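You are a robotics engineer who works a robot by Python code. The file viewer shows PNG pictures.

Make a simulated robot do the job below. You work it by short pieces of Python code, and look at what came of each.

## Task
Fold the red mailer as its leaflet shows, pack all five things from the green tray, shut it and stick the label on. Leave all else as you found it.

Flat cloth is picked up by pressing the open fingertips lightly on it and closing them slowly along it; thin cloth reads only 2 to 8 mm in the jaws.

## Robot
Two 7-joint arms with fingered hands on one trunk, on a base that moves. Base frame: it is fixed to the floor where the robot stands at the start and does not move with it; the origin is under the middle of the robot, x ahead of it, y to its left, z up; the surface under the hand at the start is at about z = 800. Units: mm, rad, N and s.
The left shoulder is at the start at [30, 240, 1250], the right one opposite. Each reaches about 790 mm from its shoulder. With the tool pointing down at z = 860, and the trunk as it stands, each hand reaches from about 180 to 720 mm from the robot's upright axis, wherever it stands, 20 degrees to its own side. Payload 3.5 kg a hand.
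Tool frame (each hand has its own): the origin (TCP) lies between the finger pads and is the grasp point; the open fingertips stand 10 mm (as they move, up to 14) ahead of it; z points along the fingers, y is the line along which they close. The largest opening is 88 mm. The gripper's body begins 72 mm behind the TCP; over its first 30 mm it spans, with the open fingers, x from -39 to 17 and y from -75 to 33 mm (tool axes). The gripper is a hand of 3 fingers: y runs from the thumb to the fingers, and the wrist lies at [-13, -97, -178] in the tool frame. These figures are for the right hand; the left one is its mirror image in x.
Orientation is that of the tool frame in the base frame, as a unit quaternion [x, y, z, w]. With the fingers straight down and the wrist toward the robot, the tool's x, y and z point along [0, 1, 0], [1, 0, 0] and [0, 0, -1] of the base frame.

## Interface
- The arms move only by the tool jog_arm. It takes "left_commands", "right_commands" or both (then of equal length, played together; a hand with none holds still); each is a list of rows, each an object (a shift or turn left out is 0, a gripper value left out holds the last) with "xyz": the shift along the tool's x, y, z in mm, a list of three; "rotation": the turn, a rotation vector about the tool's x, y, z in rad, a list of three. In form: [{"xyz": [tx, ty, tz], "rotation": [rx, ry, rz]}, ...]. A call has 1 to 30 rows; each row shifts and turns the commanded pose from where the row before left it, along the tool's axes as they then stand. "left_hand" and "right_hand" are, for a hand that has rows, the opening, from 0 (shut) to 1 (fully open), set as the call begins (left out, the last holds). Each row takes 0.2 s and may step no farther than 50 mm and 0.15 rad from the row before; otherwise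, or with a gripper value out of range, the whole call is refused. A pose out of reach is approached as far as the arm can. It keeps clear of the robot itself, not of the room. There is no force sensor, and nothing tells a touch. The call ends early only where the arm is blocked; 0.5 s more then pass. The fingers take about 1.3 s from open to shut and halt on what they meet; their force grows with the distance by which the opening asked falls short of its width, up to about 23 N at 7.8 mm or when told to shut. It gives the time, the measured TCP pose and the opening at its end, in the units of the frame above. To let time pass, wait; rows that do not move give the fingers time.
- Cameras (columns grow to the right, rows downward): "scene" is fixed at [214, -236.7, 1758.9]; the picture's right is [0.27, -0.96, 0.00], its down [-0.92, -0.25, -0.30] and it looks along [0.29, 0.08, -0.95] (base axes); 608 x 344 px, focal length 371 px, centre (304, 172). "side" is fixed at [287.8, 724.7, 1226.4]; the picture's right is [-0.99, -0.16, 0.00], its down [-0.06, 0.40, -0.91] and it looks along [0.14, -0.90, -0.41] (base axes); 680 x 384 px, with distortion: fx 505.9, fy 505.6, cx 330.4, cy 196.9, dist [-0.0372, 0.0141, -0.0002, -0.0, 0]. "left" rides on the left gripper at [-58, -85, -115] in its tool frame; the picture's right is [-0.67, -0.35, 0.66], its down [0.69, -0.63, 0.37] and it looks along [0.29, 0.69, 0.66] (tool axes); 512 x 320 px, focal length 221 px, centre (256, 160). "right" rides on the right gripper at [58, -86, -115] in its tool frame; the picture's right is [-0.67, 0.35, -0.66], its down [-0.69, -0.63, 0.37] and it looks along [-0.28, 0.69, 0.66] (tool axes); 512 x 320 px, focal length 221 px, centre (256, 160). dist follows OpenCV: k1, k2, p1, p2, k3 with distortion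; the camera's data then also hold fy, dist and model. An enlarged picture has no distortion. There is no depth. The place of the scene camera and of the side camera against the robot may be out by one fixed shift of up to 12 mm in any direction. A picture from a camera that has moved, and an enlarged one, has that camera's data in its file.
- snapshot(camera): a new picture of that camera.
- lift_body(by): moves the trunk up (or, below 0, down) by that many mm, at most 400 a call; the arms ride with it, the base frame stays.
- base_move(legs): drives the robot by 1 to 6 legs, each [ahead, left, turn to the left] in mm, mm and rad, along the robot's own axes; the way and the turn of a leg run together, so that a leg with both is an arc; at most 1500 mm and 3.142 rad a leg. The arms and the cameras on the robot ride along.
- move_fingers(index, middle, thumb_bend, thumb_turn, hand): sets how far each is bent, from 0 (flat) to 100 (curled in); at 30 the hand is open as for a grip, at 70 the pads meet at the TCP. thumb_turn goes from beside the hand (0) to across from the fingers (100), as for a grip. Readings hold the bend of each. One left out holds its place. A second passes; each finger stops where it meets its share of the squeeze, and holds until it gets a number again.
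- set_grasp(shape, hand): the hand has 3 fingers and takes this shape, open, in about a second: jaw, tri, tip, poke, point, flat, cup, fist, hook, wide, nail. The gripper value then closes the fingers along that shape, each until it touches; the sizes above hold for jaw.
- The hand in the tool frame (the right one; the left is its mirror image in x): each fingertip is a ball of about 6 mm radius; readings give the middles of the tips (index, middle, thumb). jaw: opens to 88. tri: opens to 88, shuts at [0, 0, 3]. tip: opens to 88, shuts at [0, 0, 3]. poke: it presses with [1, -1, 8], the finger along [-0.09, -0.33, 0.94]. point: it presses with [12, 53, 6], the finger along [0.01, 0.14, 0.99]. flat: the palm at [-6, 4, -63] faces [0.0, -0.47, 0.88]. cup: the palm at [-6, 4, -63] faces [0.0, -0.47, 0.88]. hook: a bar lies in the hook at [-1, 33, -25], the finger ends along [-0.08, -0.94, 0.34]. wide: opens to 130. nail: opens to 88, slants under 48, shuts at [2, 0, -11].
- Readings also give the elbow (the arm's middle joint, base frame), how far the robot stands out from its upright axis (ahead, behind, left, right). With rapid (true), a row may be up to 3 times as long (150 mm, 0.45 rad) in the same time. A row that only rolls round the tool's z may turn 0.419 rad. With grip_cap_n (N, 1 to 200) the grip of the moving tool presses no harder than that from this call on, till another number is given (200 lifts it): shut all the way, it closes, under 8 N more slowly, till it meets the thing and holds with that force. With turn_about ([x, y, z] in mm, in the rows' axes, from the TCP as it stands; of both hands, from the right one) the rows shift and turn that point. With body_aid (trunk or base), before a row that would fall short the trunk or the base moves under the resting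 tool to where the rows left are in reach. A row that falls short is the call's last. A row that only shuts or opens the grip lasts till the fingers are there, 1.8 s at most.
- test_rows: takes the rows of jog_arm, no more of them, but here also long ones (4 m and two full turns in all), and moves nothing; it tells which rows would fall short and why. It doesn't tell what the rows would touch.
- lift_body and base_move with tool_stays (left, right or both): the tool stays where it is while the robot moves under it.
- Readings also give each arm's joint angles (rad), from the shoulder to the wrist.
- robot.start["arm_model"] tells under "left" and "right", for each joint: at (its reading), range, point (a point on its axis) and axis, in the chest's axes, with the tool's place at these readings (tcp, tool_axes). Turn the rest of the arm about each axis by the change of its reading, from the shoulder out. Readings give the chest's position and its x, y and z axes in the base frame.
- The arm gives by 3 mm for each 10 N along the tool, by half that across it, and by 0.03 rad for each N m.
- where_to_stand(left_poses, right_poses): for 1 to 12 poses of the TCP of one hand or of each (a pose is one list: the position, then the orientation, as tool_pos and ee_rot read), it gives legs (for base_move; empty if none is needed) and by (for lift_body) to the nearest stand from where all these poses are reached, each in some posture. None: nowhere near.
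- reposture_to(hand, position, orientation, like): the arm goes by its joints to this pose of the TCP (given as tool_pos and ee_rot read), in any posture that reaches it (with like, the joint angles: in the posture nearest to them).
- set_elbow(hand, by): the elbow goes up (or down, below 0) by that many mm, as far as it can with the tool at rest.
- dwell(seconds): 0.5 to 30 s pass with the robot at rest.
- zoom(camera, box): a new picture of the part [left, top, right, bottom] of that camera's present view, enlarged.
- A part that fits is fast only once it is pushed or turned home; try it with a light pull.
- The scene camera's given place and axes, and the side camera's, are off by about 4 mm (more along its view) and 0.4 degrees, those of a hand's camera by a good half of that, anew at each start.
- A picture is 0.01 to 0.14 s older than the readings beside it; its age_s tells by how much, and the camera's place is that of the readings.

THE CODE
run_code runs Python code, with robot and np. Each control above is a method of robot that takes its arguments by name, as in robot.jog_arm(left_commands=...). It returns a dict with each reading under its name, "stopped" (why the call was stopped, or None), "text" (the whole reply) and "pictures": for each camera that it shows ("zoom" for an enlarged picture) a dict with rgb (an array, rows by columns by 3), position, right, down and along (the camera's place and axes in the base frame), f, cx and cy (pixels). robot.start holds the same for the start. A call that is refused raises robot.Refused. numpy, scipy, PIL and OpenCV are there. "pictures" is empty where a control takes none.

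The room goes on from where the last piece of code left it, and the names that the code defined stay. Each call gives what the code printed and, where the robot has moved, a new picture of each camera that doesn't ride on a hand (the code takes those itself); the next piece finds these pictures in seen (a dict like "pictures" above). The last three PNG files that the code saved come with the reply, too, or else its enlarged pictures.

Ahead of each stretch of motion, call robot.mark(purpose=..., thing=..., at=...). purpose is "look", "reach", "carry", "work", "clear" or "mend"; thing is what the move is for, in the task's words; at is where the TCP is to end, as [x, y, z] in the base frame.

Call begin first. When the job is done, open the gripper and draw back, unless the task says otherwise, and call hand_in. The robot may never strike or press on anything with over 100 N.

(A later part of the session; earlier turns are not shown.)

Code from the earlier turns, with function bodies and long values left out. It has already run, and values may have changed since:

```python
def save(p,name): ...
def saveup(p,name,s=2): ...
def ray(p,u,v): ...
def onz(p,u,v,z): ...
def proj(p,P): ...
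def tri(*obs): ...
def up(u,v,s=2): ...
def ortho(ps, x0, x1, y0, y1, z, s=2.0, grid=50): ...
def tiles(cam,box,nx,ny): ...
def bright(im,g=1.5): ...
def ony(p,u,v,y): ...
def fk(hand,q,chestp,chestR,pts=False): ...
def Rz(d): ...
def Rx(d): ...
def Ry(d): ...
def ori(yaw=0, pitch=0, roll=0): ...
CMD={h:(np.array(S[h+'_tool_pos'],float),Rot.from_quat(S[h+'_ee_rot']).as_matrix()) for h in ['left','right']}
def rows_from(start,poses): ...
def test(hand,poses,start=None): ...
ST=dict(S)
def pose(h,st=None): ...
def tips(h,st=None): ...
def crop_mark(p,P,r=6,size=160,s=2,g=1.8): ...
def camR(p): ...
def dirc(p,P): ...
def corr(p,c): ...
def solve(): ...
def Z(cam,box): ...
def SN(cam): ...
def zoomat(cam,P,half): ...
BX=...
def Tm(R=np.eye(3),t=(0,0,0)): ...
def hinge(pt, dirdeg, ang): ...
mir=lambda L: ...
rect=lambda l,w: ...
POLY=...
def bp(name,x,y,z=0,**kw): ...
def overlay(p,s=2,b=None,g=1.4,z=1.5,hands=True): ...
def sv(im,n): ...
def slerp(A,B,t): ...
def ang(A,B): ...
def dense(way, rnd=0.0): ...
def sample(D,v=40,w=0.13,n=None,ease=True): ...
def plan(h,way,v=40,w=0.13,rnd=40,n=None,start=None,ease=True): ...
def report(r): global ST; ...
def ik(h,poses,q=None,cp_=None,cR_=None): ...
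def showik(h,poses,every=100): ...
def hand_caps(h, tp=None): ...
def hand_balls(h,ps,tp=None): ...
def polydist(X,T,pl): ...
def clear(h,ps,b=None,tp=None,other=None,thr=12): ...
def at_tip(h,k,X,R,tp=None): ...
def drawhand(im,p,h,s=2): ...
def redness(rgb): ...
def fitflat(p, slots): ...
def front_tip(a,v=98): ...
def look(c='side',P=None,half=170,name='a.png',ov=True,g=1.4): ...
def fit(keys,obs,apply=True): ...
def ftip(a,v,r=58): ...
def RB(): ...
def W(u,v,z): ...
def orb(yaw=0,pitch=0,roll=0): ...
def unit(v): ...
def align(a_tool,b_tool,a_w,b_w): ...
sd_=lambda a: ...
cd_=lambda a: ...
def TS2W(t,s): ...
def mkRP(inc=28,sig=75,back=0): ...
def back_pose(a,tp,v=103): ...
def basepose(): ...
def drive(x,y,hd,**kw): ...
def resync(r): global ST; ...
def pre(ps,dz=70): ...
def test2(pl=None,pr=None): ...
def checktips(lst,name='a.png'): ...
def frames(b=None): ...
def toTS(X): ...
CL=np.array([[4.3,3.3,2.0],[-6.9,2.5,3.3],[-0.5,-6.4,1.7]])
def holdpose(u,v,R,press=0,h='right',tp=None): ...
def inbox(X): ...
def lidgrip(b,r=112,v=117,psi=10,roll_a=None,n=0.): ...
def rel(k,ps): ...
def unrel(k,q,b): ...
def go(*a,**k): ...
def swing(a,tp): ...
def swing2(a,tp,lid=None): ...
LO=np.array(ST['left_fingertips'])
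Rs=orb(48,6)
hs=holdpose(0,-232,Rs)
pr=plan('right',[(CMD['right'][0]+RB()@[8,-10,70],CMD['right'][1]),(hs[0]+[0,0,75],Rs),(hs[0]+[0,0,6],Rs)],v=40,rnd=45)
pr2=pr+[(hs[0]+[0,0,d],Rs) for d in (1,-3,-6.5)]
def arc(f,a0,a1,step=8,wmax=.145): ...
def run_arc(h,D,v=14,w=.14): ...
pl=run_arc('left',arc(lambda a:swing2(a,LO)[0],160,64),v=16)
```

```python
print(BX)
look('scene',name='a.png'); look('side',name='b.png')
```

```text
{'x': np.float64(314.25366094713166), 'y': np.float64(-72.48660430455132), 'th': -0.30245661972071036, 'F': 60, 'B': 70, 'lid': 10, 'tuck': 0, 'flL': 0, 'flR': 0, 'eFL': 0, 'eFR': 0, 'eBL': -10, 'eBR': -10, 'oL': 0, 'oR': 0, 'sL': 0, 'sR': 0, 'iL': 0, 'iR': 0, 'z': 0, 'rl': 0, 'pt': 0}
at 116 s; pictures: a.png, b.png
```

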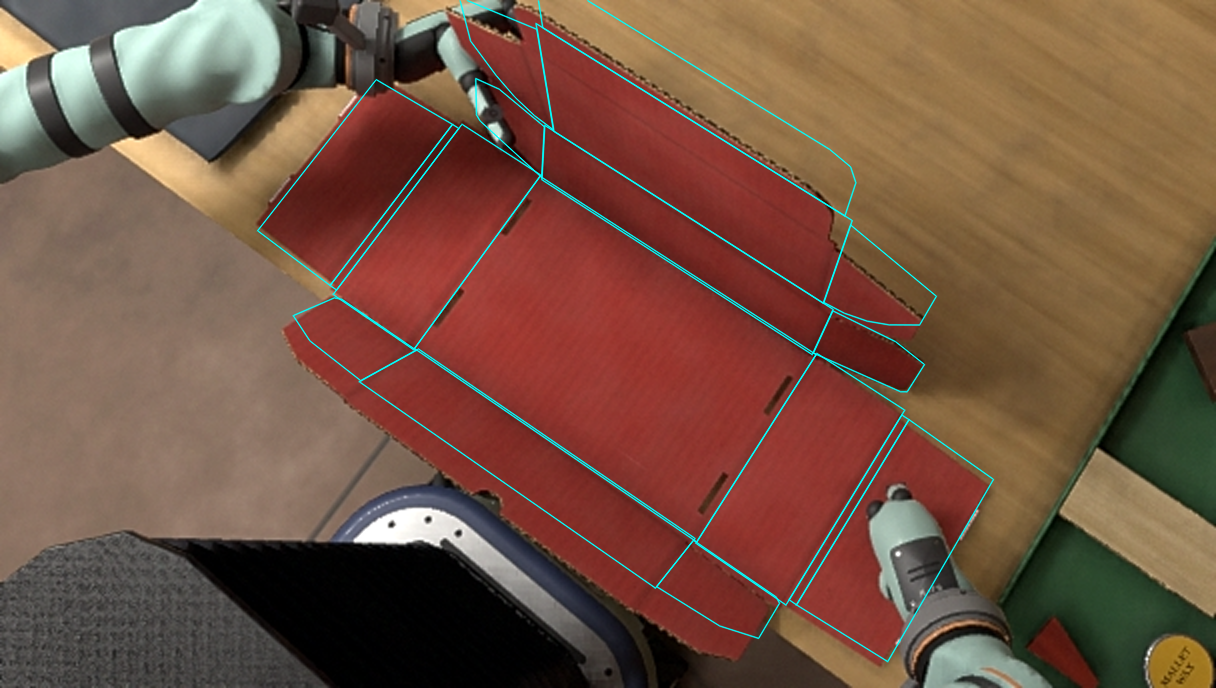

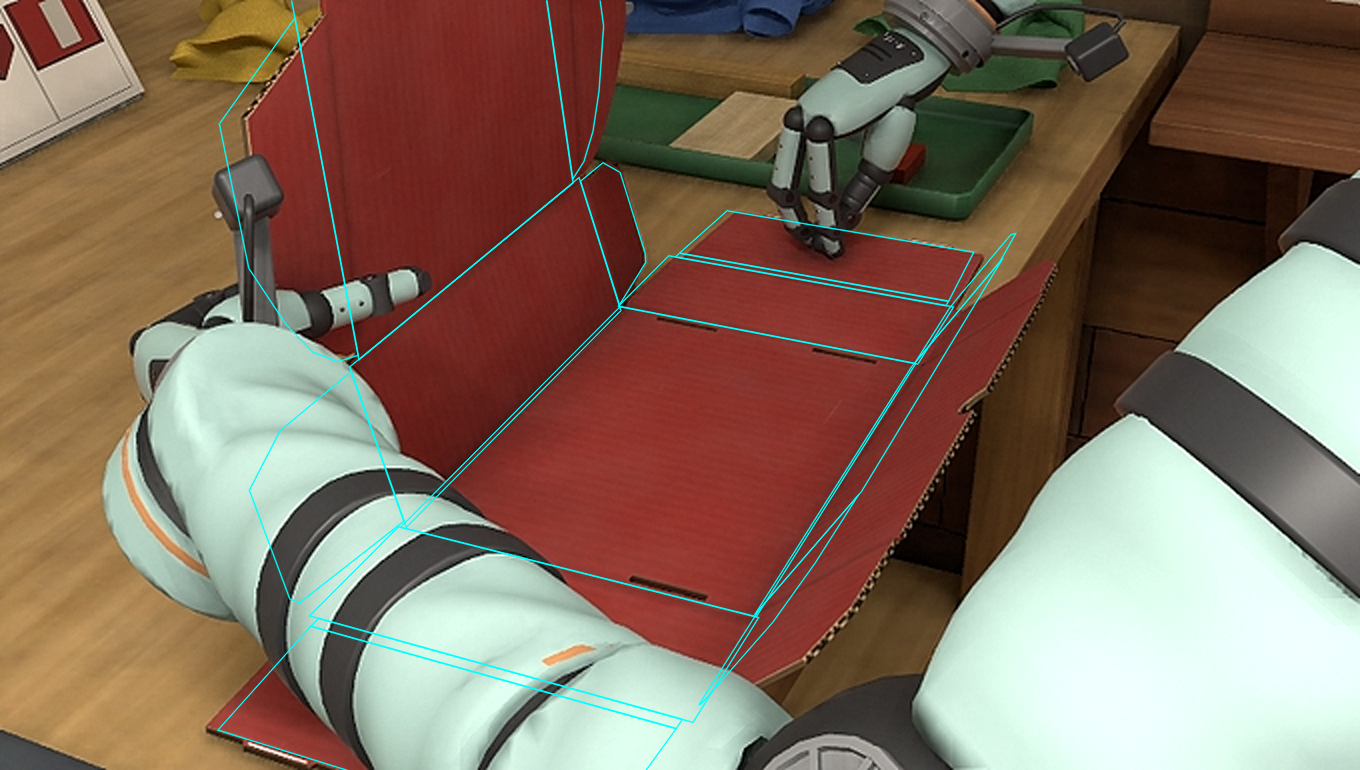

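```python
print(POLY)
print(CL)
for k,v in ST.items():
    if k not in('pictures','text'): print(k,v)
look('scene',half=None,name='c.png',ov=False); look('side',half=None,name='d.png',ov=False)
```

```text
{'base': [(-76.5, -122.7), (76.5, -122.7), (76.5, 122.7), (-76.5, 122.7)], 'F': [(0, -120.3), (73, -120.3), (73, 120.3), (0, 120.3)], 'B': [(0, -120.3), (73, -120.3), (73, 120.3), (0, 120.3)], 'lid': [(0, -112.5), (150, -112.5), (150, 112.5), (0, 112.5)], 'tuck': [(0, -107.5), (48, -107.5), (62, -102), (67, -88), (67, 88), (62, 102), (48, 107.5), (0, 107.5)], 'flL': [(0, -2), (16, -6), (32, -17), (46, -34), (63, -64), (63, -120), (0, -143)], 'flR': [(0, 2), (16, 6), (32, 17), (46, 34), (63, 64), (63, 120), (0, 143)], 'eBL': [(0, -3), (68, -3), (72, -7), (72, -54), (47, -67), (0, -71)], 'eBR': [(0, 3), (68, 3), (72, 7), (72, 54), (47, 67), (0, 71)], 'eFL': [(0, 3), (68, 3), (72, 7), (72, 54), (47, 67), (0, 71)], 'eFR': [(0, -3), (68, -3), (72, -7), (72, -54), (47, -67), (0, -71)], 'oL': [(0, -77.5), (74, -77.5), (74, 77.5), (0, 77.5)], 'sL': [(0, -73.5), (6, -73.5), (6, 73.5), (0, 73.5)], 'iL': [(0, -73.5), (71, -70.5), (71, 70.5), (0, 73.5)], 'oR': [(0, -77.5), (74, -77.5), (74, 77.5), (0, 77.5)], 'sR': [(0, -73.5), (6, -73.5), (6, 73.5), (0, 73.5)], 'iR': [(0, -73.5), (71, -70.5), (71, 70.5), (0, 73.5)]}
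[[ 4.3  3.3  2. ]
 [-6.9  2.5  3.3]
 [-0.5 -6.4  1.7]]
stopped None
time_s 115.7
left_tool_pos [468.2, 3.0, 896.8]
left_ee_rot [-0.476, -0.527, 0.646, -0.282]
left_width 47.1
left_shape fingers
left_bend [70.0, 70.0, 22.0, 100.0]
left_fingertips [[-4.5, 5.6, 2.4], [9.1, 3.8, 3.8], [8.0, -56.2, -2.8]]
left_joint angles [0.506, 0.674, -0.564, 1.51, 1.95, -0.49, 0.93]
left_elbow [248.3, 411.6, 962.2]
right_tool_pos [246.1, -293.2, 810.8]
right_ee_rot [0.494, 0.867, 0.052, 0.035]
right_width 0.0
right_shape jaw
right_bend [73.0, 72.0, 75.0, 100.0]
right_fingertips [[5.0, -2.8, 1.6], [-9.0, 0.3, 1.4], [-1.1, 0.3, -0.1]]
right_joint angles [0.693, 1.285, -1.082, 1.815, 1.674, -0.454, -0.342]
right_elbow [-99.2, -422.6, 1107.1]
trunk travel left (down, up) [-255.0, 199.0]
robot x, y, heading [-78.8, 113.6, -0.381]
stands out [581.0, 255.0, 480.0, 570.0]
chest position [-75.9, 111.2, 1180.2]
chest axes [[0.9235, -0.3687, -0.1057], [0.3707, 0.9287, -0.0005], [0.0984, -0.0387, 0.9944]]
arm_model {'left': {'at': [0.30177, -0.10821, -0.35517, 2.25671, 0.66026, -2.4583, 1.22505], 'range': [[-1.15192, 2.96706], [-0.40143, 2.56563], [-2.56563, 2.56563], [0.03491, 2.51327], [-2.86234, 2.86234], [-2.86234, 2.86234], [-3.00197, 3.00197]], 'point': [[38.0, 173.9, 1.0], [44.0, 241.1, 1.8], [68.7, 230.1, -84.4], [151.2, 192.3, -276.8], [217.5, 158.7, -216.2], [312.1, 109.5, -53.7], [347.3, 109.4, -96.0]], 'axis': [[0.0004, -0.9556, -0.2948], [0.9544, -0.0877, 0.2855], [-0.2743, 0.1209, 0.954], [-0.4427, -0.8966, -0.0137], [-0.4869, 0.2532, -0.836], [-0.9462, -0.2935, -0.1361], [-0.6394, 0.0005, 0.7689]], 'slides': [False, False, False, False, False, False, False], 'tcp': [417.4, 96.7, -226.7], 'tool_axes': [[0.0, 1.0, -0.0007], [0.9989, 0.0001, 0.0479], [0.0479, -0.0007, -0.9989]]}, 'right':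 {'at': [0.22829, 0.32655, 0.01117, 2.06176, 0.87685, -1.91672, 0.81734], 'range': [[-1.15192, 2.96706], [-0.40143, 2.56563], [-2.56563, 2.56563], [0.03491, 2.51327], [-2.86234, 2.86234], [-2.86234, 2.86234], [-3.00197, 3.00197]], 'point': [[38.0, -172.1, 1.3], [42.5, -239.3, 1.8], [63.1, -267.7, -81.5], [139.2, -332.2, -269.4], [227.0, -321.4, -232.2], [373.0, -282.9, -109.8], [408.2, -282.9, -152.1]], 'axis': [[-0.0005, -0.9551, 0.2962], [-0.9737, -0.067, -0.2176], [0.2276, -0.3139, -0.9218], [-0.0174, -0.9478, 0.3184], [0.7512, 0.1977, 0.6297], [0.8053, -0.5925, 0.0196], [0.6394, -0.0006, -0.7689]], 'slides': [False, False, False, False, False, False, False], 'tcp': [478.3, -270.4, -282.8], 'tool_axes': [[0.0001, 1.0, -0.0007], [0.9989, -0.0001, 0.0479], [0.0479, -0.0007, -0.9989]]}}
left joints allow a turn about the tool's z of [1.396, -1.92]
right joints allow a turn about the tool's z of [0.0, -4.014]
stopped in row 9 (right hand) the arm was blocked; the commanded pose is now the measured one
at 116 s; pictures: c.png, d.png
```

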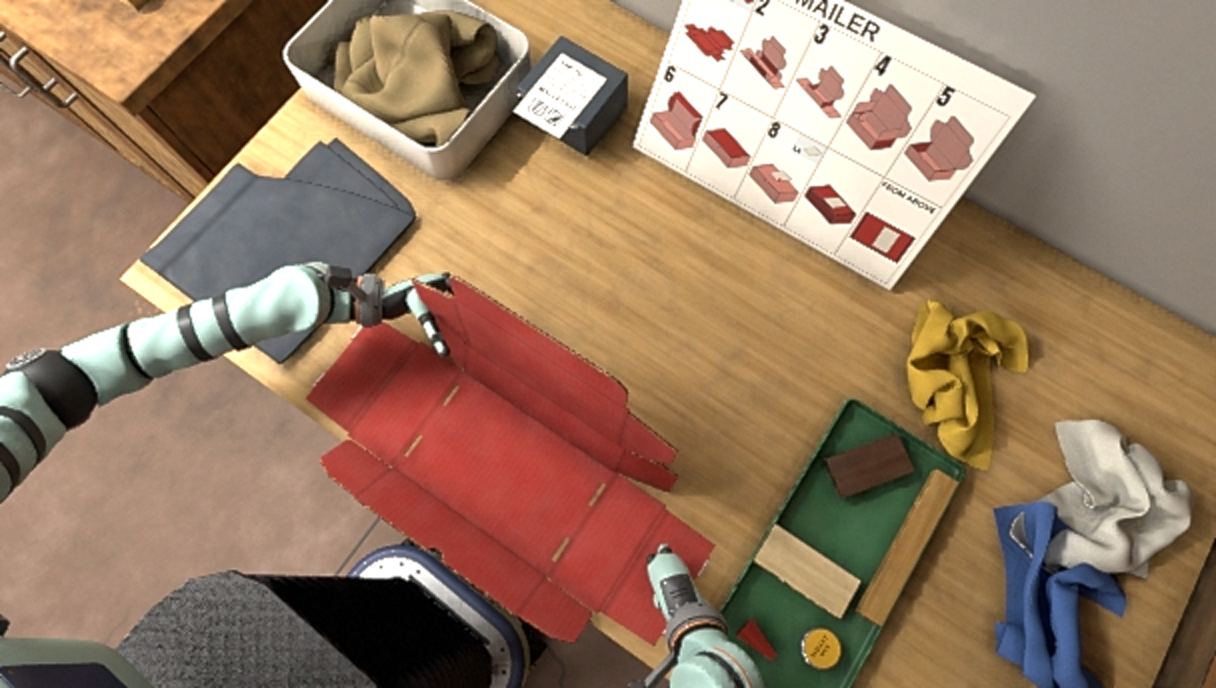

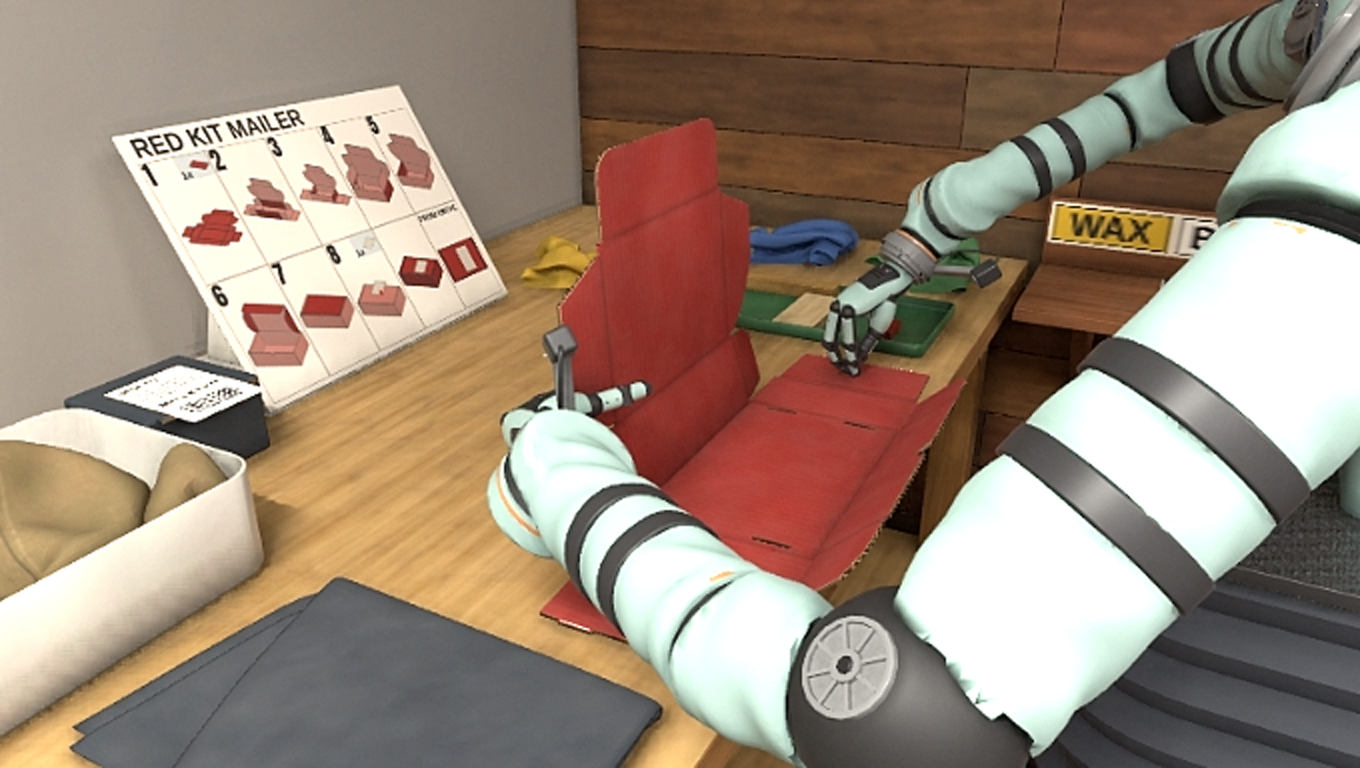

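```python
for k in ['eFL','eFR','eBL','eBR']:
    print(k,[np.round(inbox(bp(k,*q)),0).tolist() for q in POLY[k]])
print([np.round(inbox(bp('tuck',*q)),0).tolist() for q in POLY['tuck']])
```

```text
eFL [[-78.0, 120.0, 4.0], [-78.0, 188.0, 4.0], [-80.0, 192.0, 8.0], [-103.0, 192.0, 48.0], [-110.0, 167.0, 60.0], [-112.0, 120.0, 63.0]]
eFR [[-78.0, -120.0, 4.0], [-78.0, -188.0, 4.0], [-80.0, -192.0, 8.0], [-104.0, -192.0, 48.0], [-110.0, -167.0, 60.0], [-112.0, -120.0, 63.0]]
eBL [[78.0, 120.0, 4.0], [89.0, 187.0, 0.0], [91.0, 191.0, 4.0], [107.0, 191.0, 48.0], [107.0, 167.0, 62.0], [101.0, 120.0, 68.0]]
eBR [[78.0, -120.0, 4.0], [89.0, -187.0, 0.0], [91.0, -191.0, 4.0], [107.0, -191.0, 48.0], [107.0, -167.0, 62.0], [101.0, -120.0, 68.0]]
[[128.0, -107.0, 218.0], [136.0, -107.0, 265.0], [138.0, -102.0, 279.0], [139.0, -88.0, 284.0], [139.0, 88.0, 284.0], [138.0, 102.0, 279.0], [136.0, 107.0, 265.0], [128.0, 107.0, 218.0]]
at 116 s; pictures: none, as the robot has not moved
```

```python
BX['F']=35;BX['lid']=18
fit(['F','eFL','eFR'],[('a','eFL',(72,54),(284,331)),('a','eFL',(47,67),(292,364)),('a','eFR',(72,-54),(731,660)),('b','eFR',(72,-54),(1054,262)),('a','F',(73,0),(490,509))][:4])
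fit(['B','lid','eBR'],[('d','tuck',(48,107.5),(597,172)),('d','tuck',(0,107.5),(601,243)),('d','tuck',(48,-107.5),(714,133)),('b','eBR',(72,54),(619,172)),('a','B',(73,-120.3),(833,311)),('b','B',(73,-120.3),(578,178))])
look('scene',name='a.png'); look('side',name='b.png',half=230)
```

```text
{'F': 39.0, 'eFL': 4.2, 'eFR': -2.4} res mm [1.8 5.9 8.6 6.6]
{'B': 70.7, 'lid': 14.9, 'eBR': -10.8} res mm [7.5 2.4 4.  0.1 1.  1.3]
at 116 s; pictures: a.png, b.png
```

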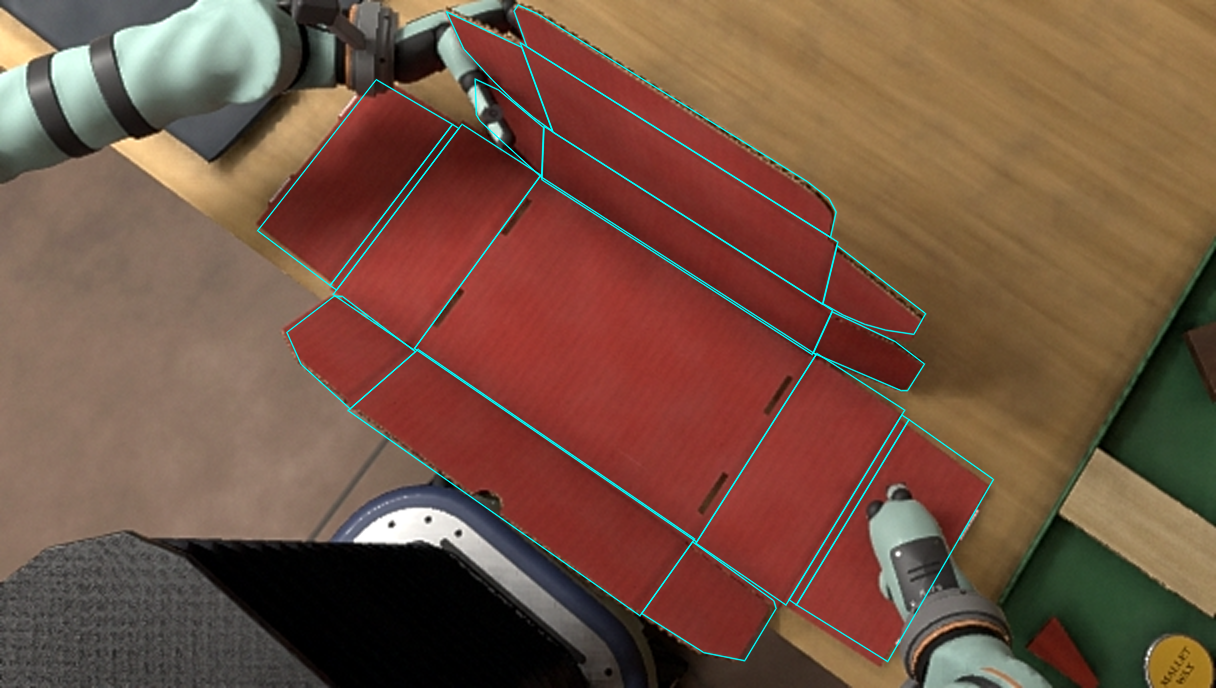

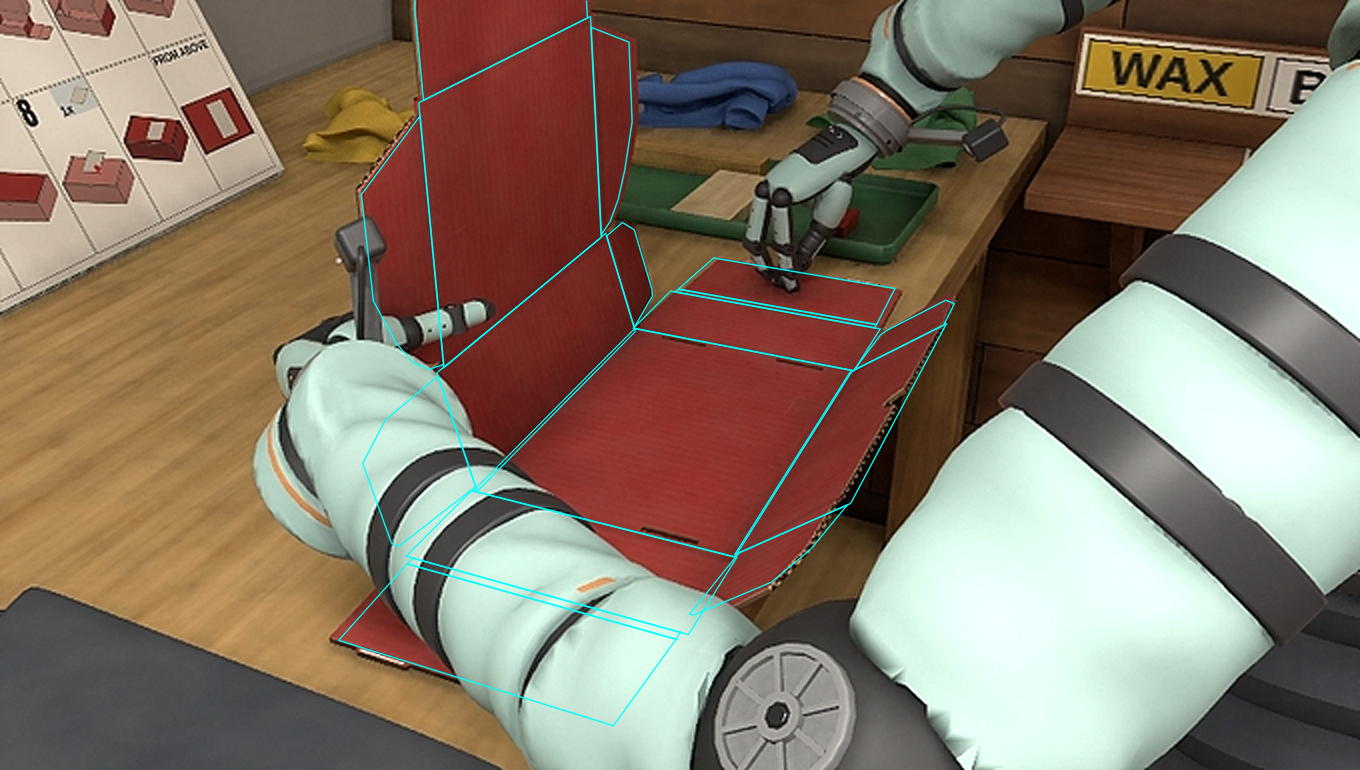

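```python
BX.update(F=40,eFL=0,eFR=0)
def jawtips(h,w):
    # tip centres for an opening of w mm (jaw)
    m=1 if h=='right' else -1;a=w/2
    z=np.interp(w,[0,44,88,130],[3,5,2,-11])
    return np.array([[m*5,6+a*0.98,z],[-m*9,6+a,z+.5],[0,-7-a*0.98,z-.5]])
print(np.round(inbox(CMD['left'][0]),1), np.round(RB().T@CMD['left'][1],2))
P,R=CMD['left']
vh=12
Rf=orb(0,5,-15)
way=[(P+RB()@np.array([0,78,8]),R),(W(10,185,150),slerp(R,Rf,.5)),(W(-100,vh+10,115),Rf),(W(-103,vh,44),Rf)]
pl1=plan('left',way,v=42,w=.14,rnd=35)
print(len(pl1))
for i,p in enumerate(pl1):
    print(i,np.round(inbox(p[0])),clear('left',p,tp=jawtips('left',71),other=('right',CMD['right'])))
def fw(a,r=50,v=vh,pitch=None,roll=-15,press=0):
    pitch=np.interp(a,[60,90,146],[10,0,-36]) if pitch is None else pitch
    X=bp('F',r,-v,0,F=a);R=orb(0,pitch,roll)
    return (X-R@np.array([0,0,3.])-np.array([0,0,press]),R)
pl2=plan('left',[(W(-92,vh,47),Rf),fw(85,r=51)],v=6,start=pl1[-1],rnd=5)
pl3=sample([pl2[-1]]+[fw(a,r=49) for a in np.arange(88,147,2)],v=10,w=.12)
pl4=sample([pl3[-1]]+[fw(a,r=49) for a in np.arange(144,85,-2)],v=14,w=.14)
print(len(pl2),len(pl3),len(pl4))
for a in (90,120,146): print(a,clear('left',fw(a,49),b={'F':a},tp=jawtips('left',3),other=('right',CMD['right'])))
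print(test2(pl=pl1+pl2+pl3))
for q in ik('left',pl1[::3]+[pl1[-1]]+pl3[::3]): print(np.round(q[0],2),np.round(q[1]),np.round(q[2]),round(q[3],3))
```

```text
[124.6 119.4  96.2] [[-0.4  0.9 -0. ]
 [ 0.  -0.  -1. ]
 [-0.9 -0.4 -0. ]]
14
0 [125. 144.  99.] flL:th2 7.8
1 [120. 184. 105.] 
2 [ 97. 194. 115.] 
3 [ 75. 192. 124.] 
4 [ 52. 190. 133.] 
5 [ 29. 186. 142.] 
6 [  7. 174. 146.] 
7 [-15. 148. 142.] 
8 [-37. 115. 135.] 
9 [-59.  83. 128.] 
10 [-80.  51. 121.] 
11 [-99.  23. 100.] 
12 [-102.   14.   60.] F:th3 6.0
13 [-103.   12.   44.] F:th3 6.1
6 7 6
90 F:idx3 -0.2
120 F:idx3 -0.6
146 F:idx3 -1.1
every row is in reach
[ 0.5  0.7 -0.5  1.5  2.  -0.6  0.9] [240. 425. 963.] [444. 226. 928.] 0.0
[ 0.5  1.1 -0.7  1.9  1.7 -0.4  1.2] [ 249.  509. 1043.] [410. 276. 994.] 0.0
[ 0.8  1.4 -1.1  2.3  0.8 -0.6  2.2] [ 278.  522. 1142.] [ 328.  251. 1064.] 0.0
[ 0.9  0.9 -1.2  2.5  0.8 -1.7  2.5] [ 324.  407. 1062.] [ 214.  142. 1078.] 0.0
[ 0.9  0.5 -1.4  2.2  0.8 -2.2  2.7] [302. 291. 998.] [ 132.   60. 1020.] 0.0
[ 0.9  0.5 -1.5  2.2  0.8 -2.1  2.7] [300. 290. 996.] [ 131.   58. 1003.] 0.0
[ 1.   0.5 -1.4  2.2  0.9 -2.   2.6] [ 320.  293. 1023.] [ 172.   46. 1023.] 0.0
[ 1.1  0.6 -1.3  1.9  1.3 -1.6  2.3] [ 338.  295. 1056.] [ 257.   20. 1038.] 0.0
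[ 1.1  0.5 -1.3  1.7  1.6 -1.5  2. ] [ 339.  284. 1060.] [ 323.   -1. 1025.] 0.0
at 116 s; pictures: scene, side
```

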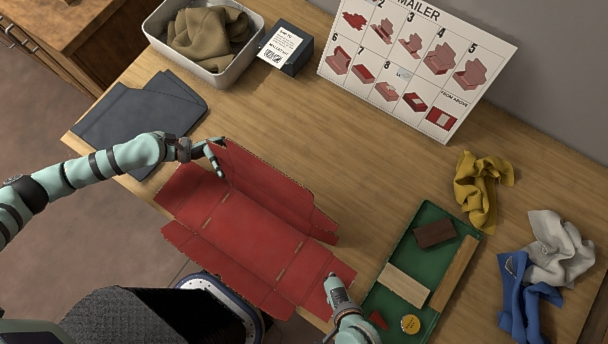

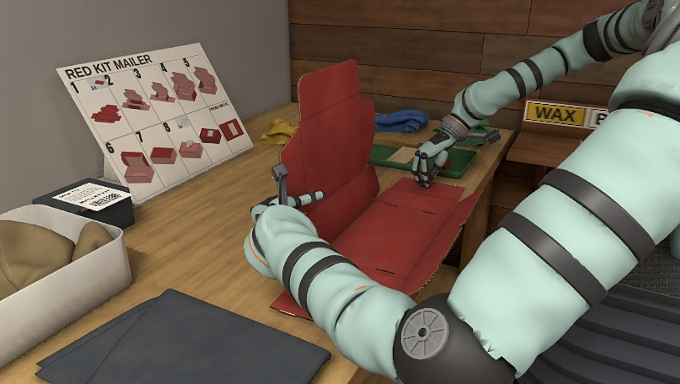

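```python
robot.mark(purpose='clear',thing='lid of the red mailer',at=[float(x) for x in pl1[1][0]])
r=robot.set_grasp(shape='jaw',hand='left');ST={**ST,**r}
robot.mark(purpose='mend',thing='front wall of the red mailer (it sprang back out; fold it again)',at=[float(x) for x in pl1[-1][0]])
r=go(left=pl1,lh=0.8)
print(ST['left_fingertips'],np.round([inbox(t) for t in tips('left')],1))
look('scene',name='a.png');look('left',half=None,name='b.png');look('side',name='c.png')
```

```text
left pos [217.8 -31.3 845.6] err [-1.7 -0.9  1.6] rot [-0.005, 0.002, -0.005] w 74.8 bend [36.0, 38.0, 37.0, 98.0] elbow [260.5, 308.6, 948.9]
right pos [ 246.2 -293.2  810.8] err [1.1 0.8 5.3] rot [0.001, -0.024, 0.001] w 0.0 bend [73.0, 72.0, 76.0, 100.0] elbow [-99.2, -422.6, 1107.1]
t 120.5 chest [-76.2, 110.8, 1180.0]
[[-5.2, 39.7, 4.8], [8.4, 41.6, 3.5], [-0.3, -40.9, 3.2]] [[ -64.5    4.1   45.8]
 [ -62.4   17.6   43.6]
 [-144.8    9.6   39.1]]
at 120 s; pictures: scene, side, a.png, b.png, c.png
```

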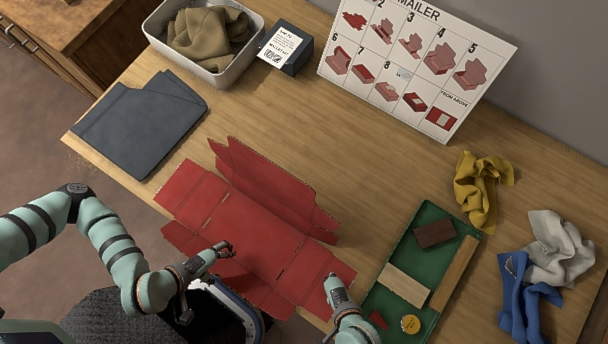

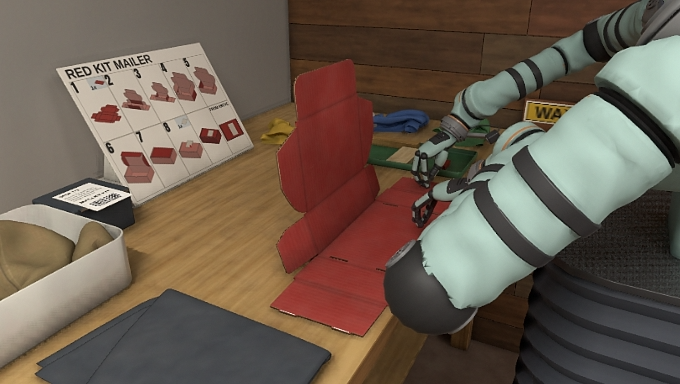

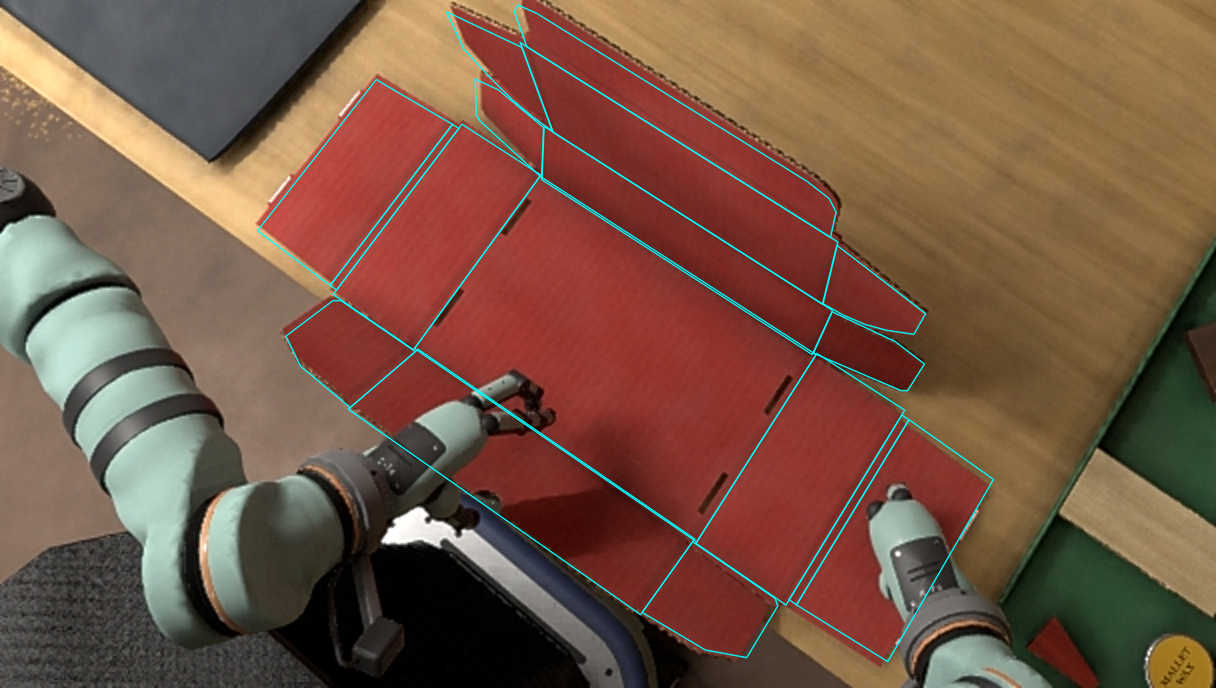

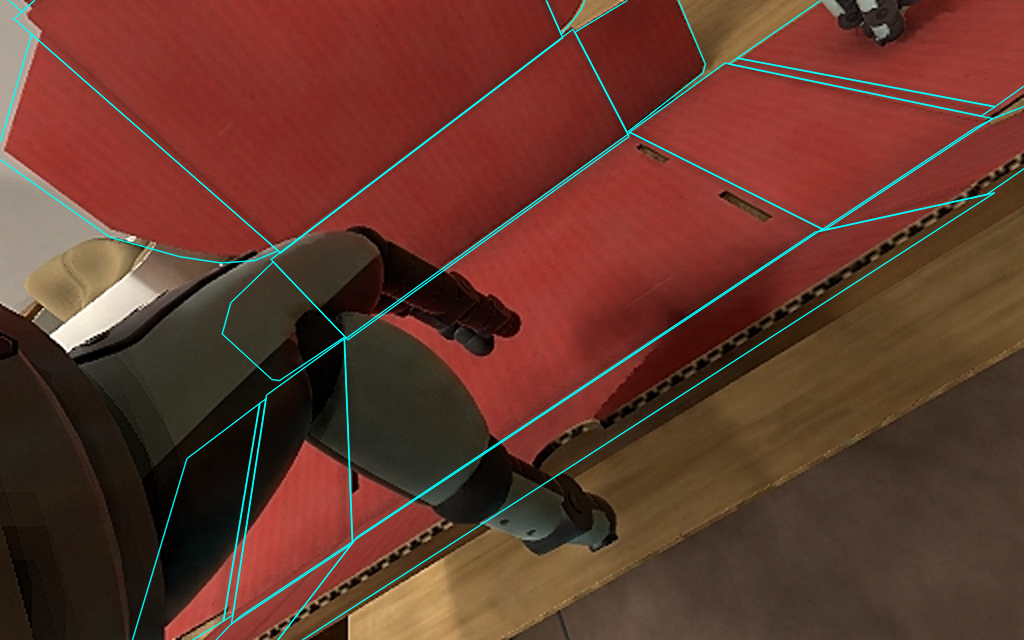

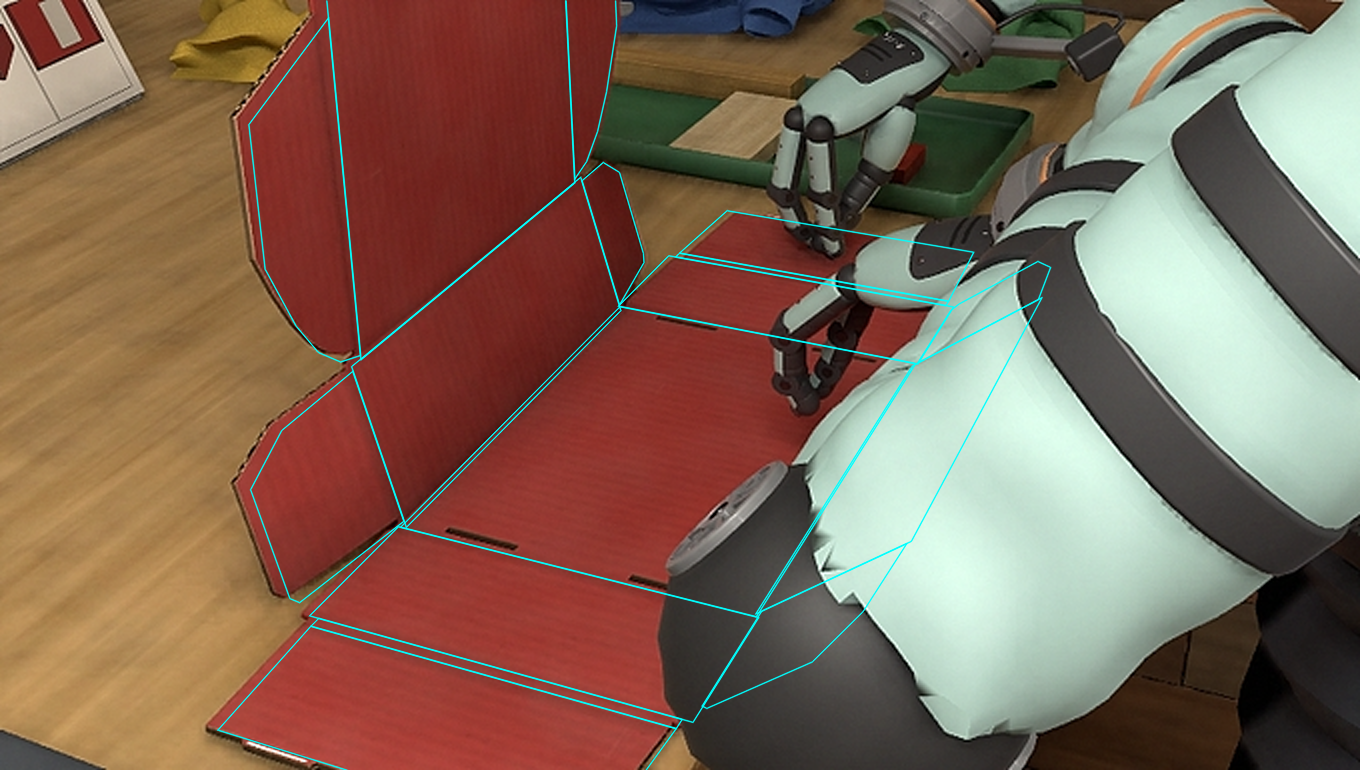

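```python
vh=20
def fw(a,r=50,v=None,pitch=None,roll=-15,press=0):
    v=vh if v is None else v
    pitch=np.interp(a,[60,90,146],[10,0,-36]) if pitch is None else pitch
    X=bp('F',r,-v,0,F=a);R=orb(0,pitch,roll)
    return (X-R@np.array([0,0,3.])-np.array([0,0,press]),R)
robot.mark(purpose='mend',thing='front wall of the red mailer (fold it again)',at=[float(x) for x in fw(86,50)[0]])
pl2=plan('left',[(W(-92,vh,46),Rf),fw(86,r=50)],v=5.5,rnd=5,n=7)
r=go(left=pl2,lh=0.0)
print(ST['left_fingertips'],np.round([inbox(t) for t in tips('left')],1))
BX['F']=86
look('scene',name='a.png');look('left',half=None,name='b.png')
```

```text
left pos [243.6 -28.9 854.6] err [-0.4 -0.1  0.3] rot [0.003, -0.002, -0.004] w 51.4 bend [50.0, 60.0, 39.0, 99.0] elbow [276.3, 314.8, 968.4]
right pos [ 246.2 -293.2  810.8] err [1.1 0.8 5.3] rot [0.001, -0.024, 0.001] w 0.0 bend [73.0, 72.0, 76.0, 100.0] elbow [-99.2, -422.6, 1107.1]
t 122.3 chest [-76.2, 110.8, 1180.1]
[[-4.8, 27.2, 4.0], [8.7, 16.8, 4.6], [-0.3, -39.9, 2.7]] [[ -53.2   14.8   52.6]
 [ -63.4   27.7   48.3]
 [-120.3   19.7   51.1]]
at 123 s; pictures: scene, side, a.png, b.png
```

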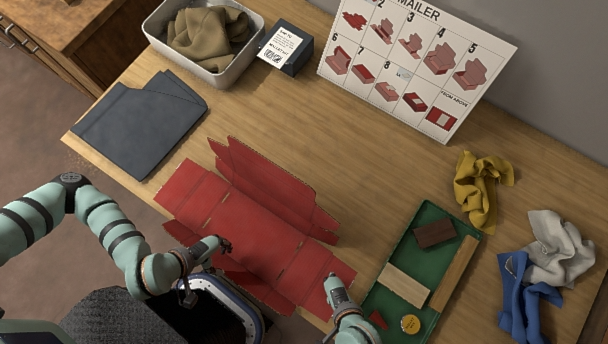

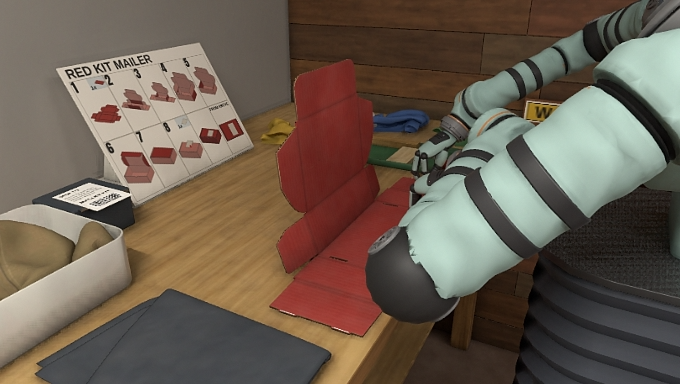

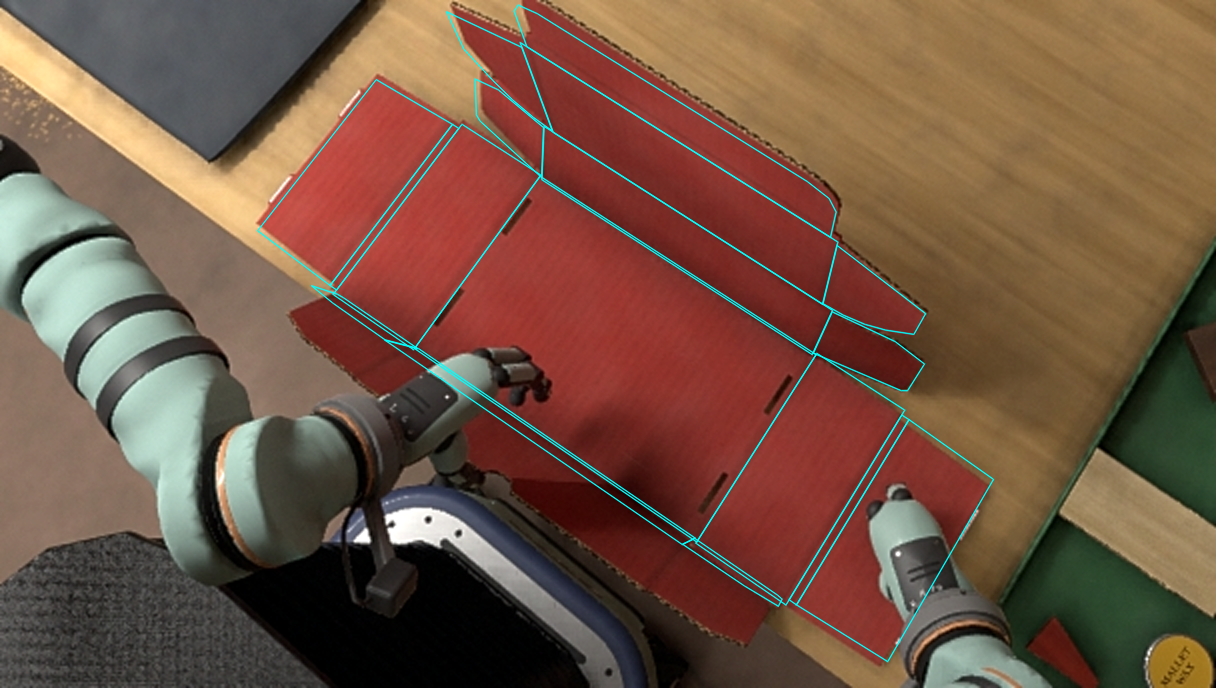

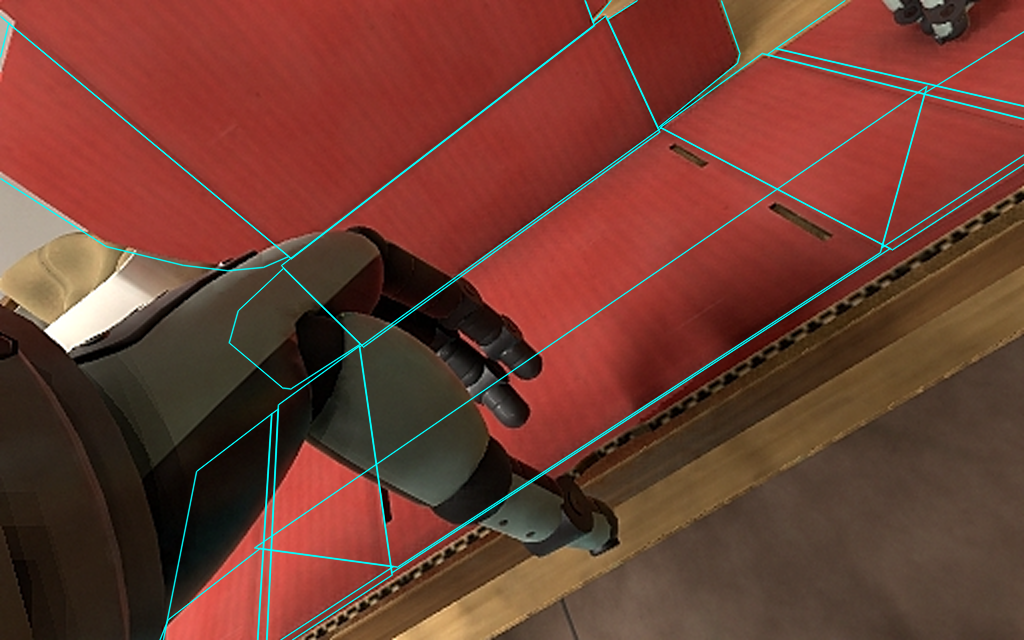

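```python
s=robot.snapshot(camera='left');print([k for k in s.keys()]);print(s['text'][:1500])
look('scene',name='a.png');look('left',half=None,name='b.png')
```

```text
['stopped', 'text', 'taken', 'pictures']
taken
at 124 s; pictures: a.png, b.png
```

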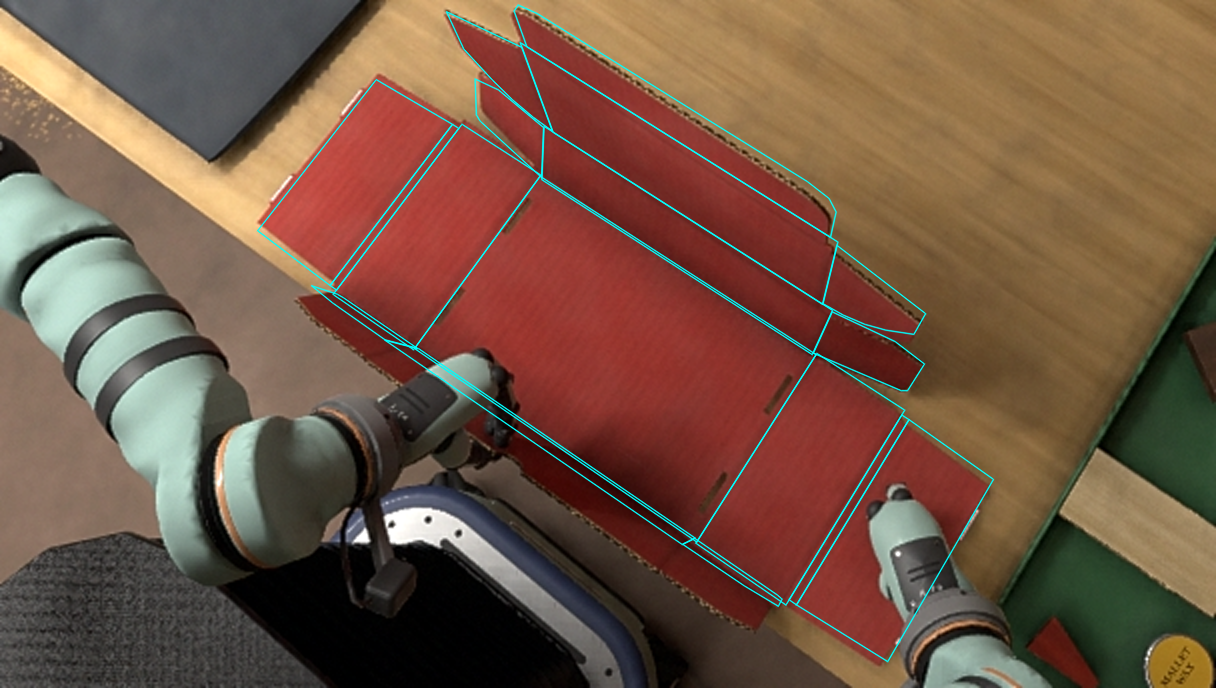

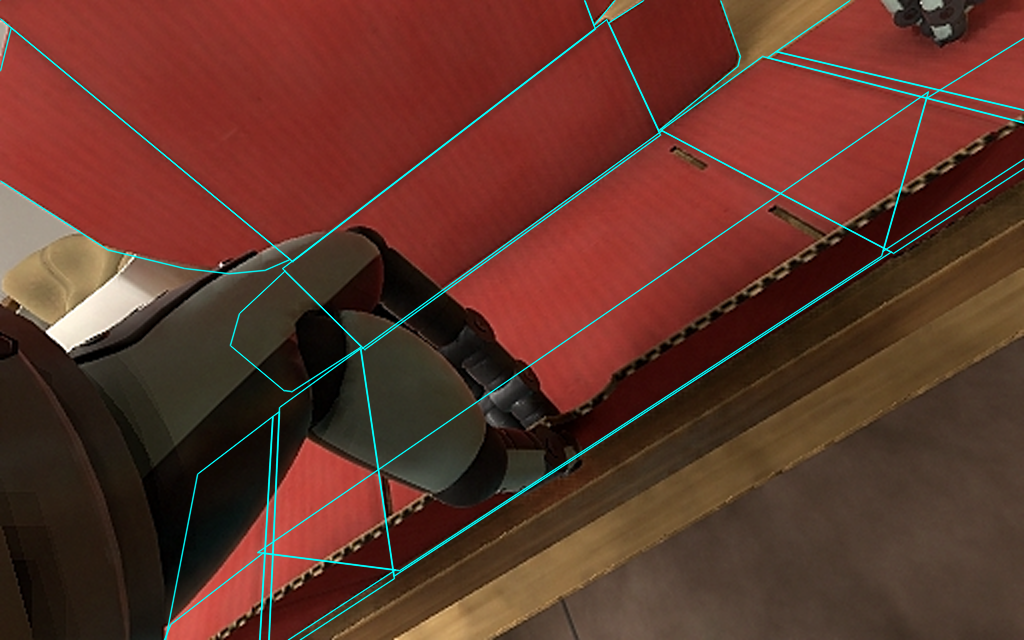

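```python
r=robot.dwell(seconds=0.5);report(r)
print(ST['left_fingertips'],np.round([inbox(t) for t in tips('left')],1))
print(r['text'])
```

```text
left pos [243.5 -28.9 856.9] err [-0.5 -0.1  2.6] rot [0.003, -0.006, -0.003] w 0.4 bend [75.0, 75.0, 60.0, 100.0] elbow [276.3, 314.8, 968.4]
right pos [ 246.3 -293.2  810.8] err [1.2 0.8 5.3] rot [0.001, -0.024, 0.001] w 0.0 bend [73.0, 72.0, 76.0, 100.0] elbow [-99.2, -422.6, 1107.1]
t 125.0 chest [-76.3, 110.8, 1180.1]
[[-3.1, -11.3, -2.1], [8.7, -8.1, 0.3], [-1.9, -19.9, 2.1]] [[ -91.9   18.1   59.4]
 [ -88.5   28.9   54.2]
 [-100.4   18.2   54.8]]
time_s: 125.0
left_tool_pos: [243.5, -28.9, 856.9]
left_ee_rot: [0.801, 0.585, -0.095, 0.087]
left_width: 0.4
left_shape: jaw
left_bend: [75.0, 75.0, 60.0, 100.0]
left_fingertips: [[-3.1, -11.3, -2.1], [8.7, -8.1, 0.3], [-1.9, -19.9, 2.1]]
left_joint angles: [0.789, 0.466, -1.223, 2.206, 0.806, -2.077, 2.403]
left_elbow: [276.3, 314.8, 968.4]
right_tool_pos: [246.3, -293.2, 810.8]
right_ee_rot: [0.493, 0.867, 0.052, 0.036]
right_width: 0.0
right_shape: jaw
right_bend: [73.0, 72.0, 76.0, 100.0]
right_fingertips: [[5.0, -2.8, 1.6], [-9.0, 0.4, 1.2], [-1.1, 0.3, -0.1]]
right_joint angles: [0.693, 1.283, -1.082, 1.815, 1.672, -0.454, -0.342]
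right_elbow: [-99.2, -422.6, 1107.1]
trunk travel left (down, up): [-255.0, 199.0]
robot x, y, heading: [-78.7, 113.6, -0.381]
stands out: [484.0, 255.0, 382.0, 570.0]
chest position: [-76.3, 110.8, 1180.1]
chest axes: [[0.9236, -0.3686, -0.1056], [0.3707, 0.9287, 0.0], [0.0981, -0.0391, 0.9944]]
at 125 s; pictures: scene, side
```

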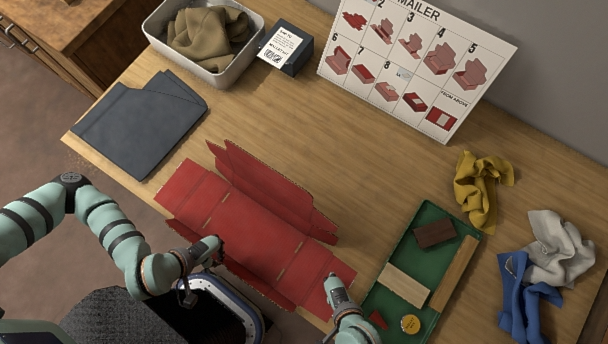

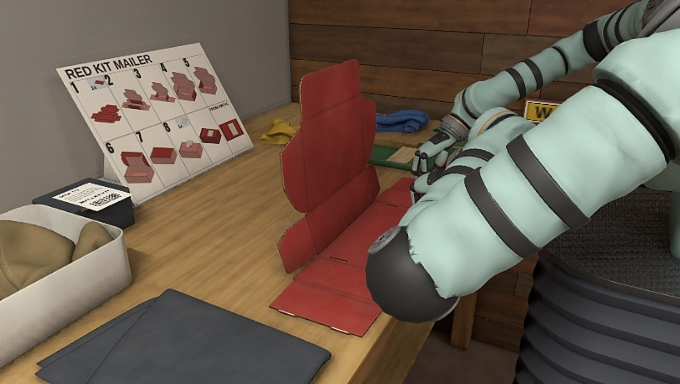

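```python
qp=np.array([0.5,-14.5,0.5])
print(inbox(CMD['left'][0]+CMD['left'][1]@qp))
def fw(a,r=55.5,v=20.5,roll=-15):
    pitch=np.interp(a,[71,90,146],[1.5,-6,-42])
    X=bp('F',r,-v,0,F=a);R=orb(0,pitch,roll)
    return (X-R@qp,R)
pl3=sample([CMD['left']]+[fw(a) for a in np.arange(74,146,1.5)],v=13,w=.12)
print(len(pl3),test2(pl=pl3),clear('left',pl3[-1],b={'F':145},other=('right',CMD['right'])))
robot.mark(purpose='work',thing='front wall of the red mailer',at=[float(x) for x in pl3[-1][0]])
r=go(left=pl3)
print(ST['left_fingertips'],np.round([inbox(t) for t in tips('left')],1))
BX['F']=145
look('scene',name='a.png');look('side',name='c.png')
```

```text
[-94.5  21.1  53.3]
8 every row is in reach F:idx3 -5.9
left pos [299.2 -47.8 830. ] err [-2.  -0.5  5.3] rot [-0.003, 0.008, -0.002] w 0.4 bend [76.0, 76.0, 60.0, 100.0] elbow [309.6, 279.8, 1005.2]
right pos [ 246.3 -293.3  810.8] err [1.2 0.7 5.3] rot [0.0, -0.026, 0.001] w 0.0 bend [72.0, 72.0, 76.0, 100.0] elbow [-101.5, -424.8, 1105.8]
t 126.8 chest [-76.9, 111.3, 1180.3]
[[-3.4, -11.8, -3.4], [8.3, -9.7, -2.4], [-0.9, -21.1, 1.3]] [[-27.8  16.8  40.9]
 [-28.9  27.8  36.5]
 [-38.2  18.   43.2]]
at 127 s; pictures: scene, side, a.png, c.png
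```

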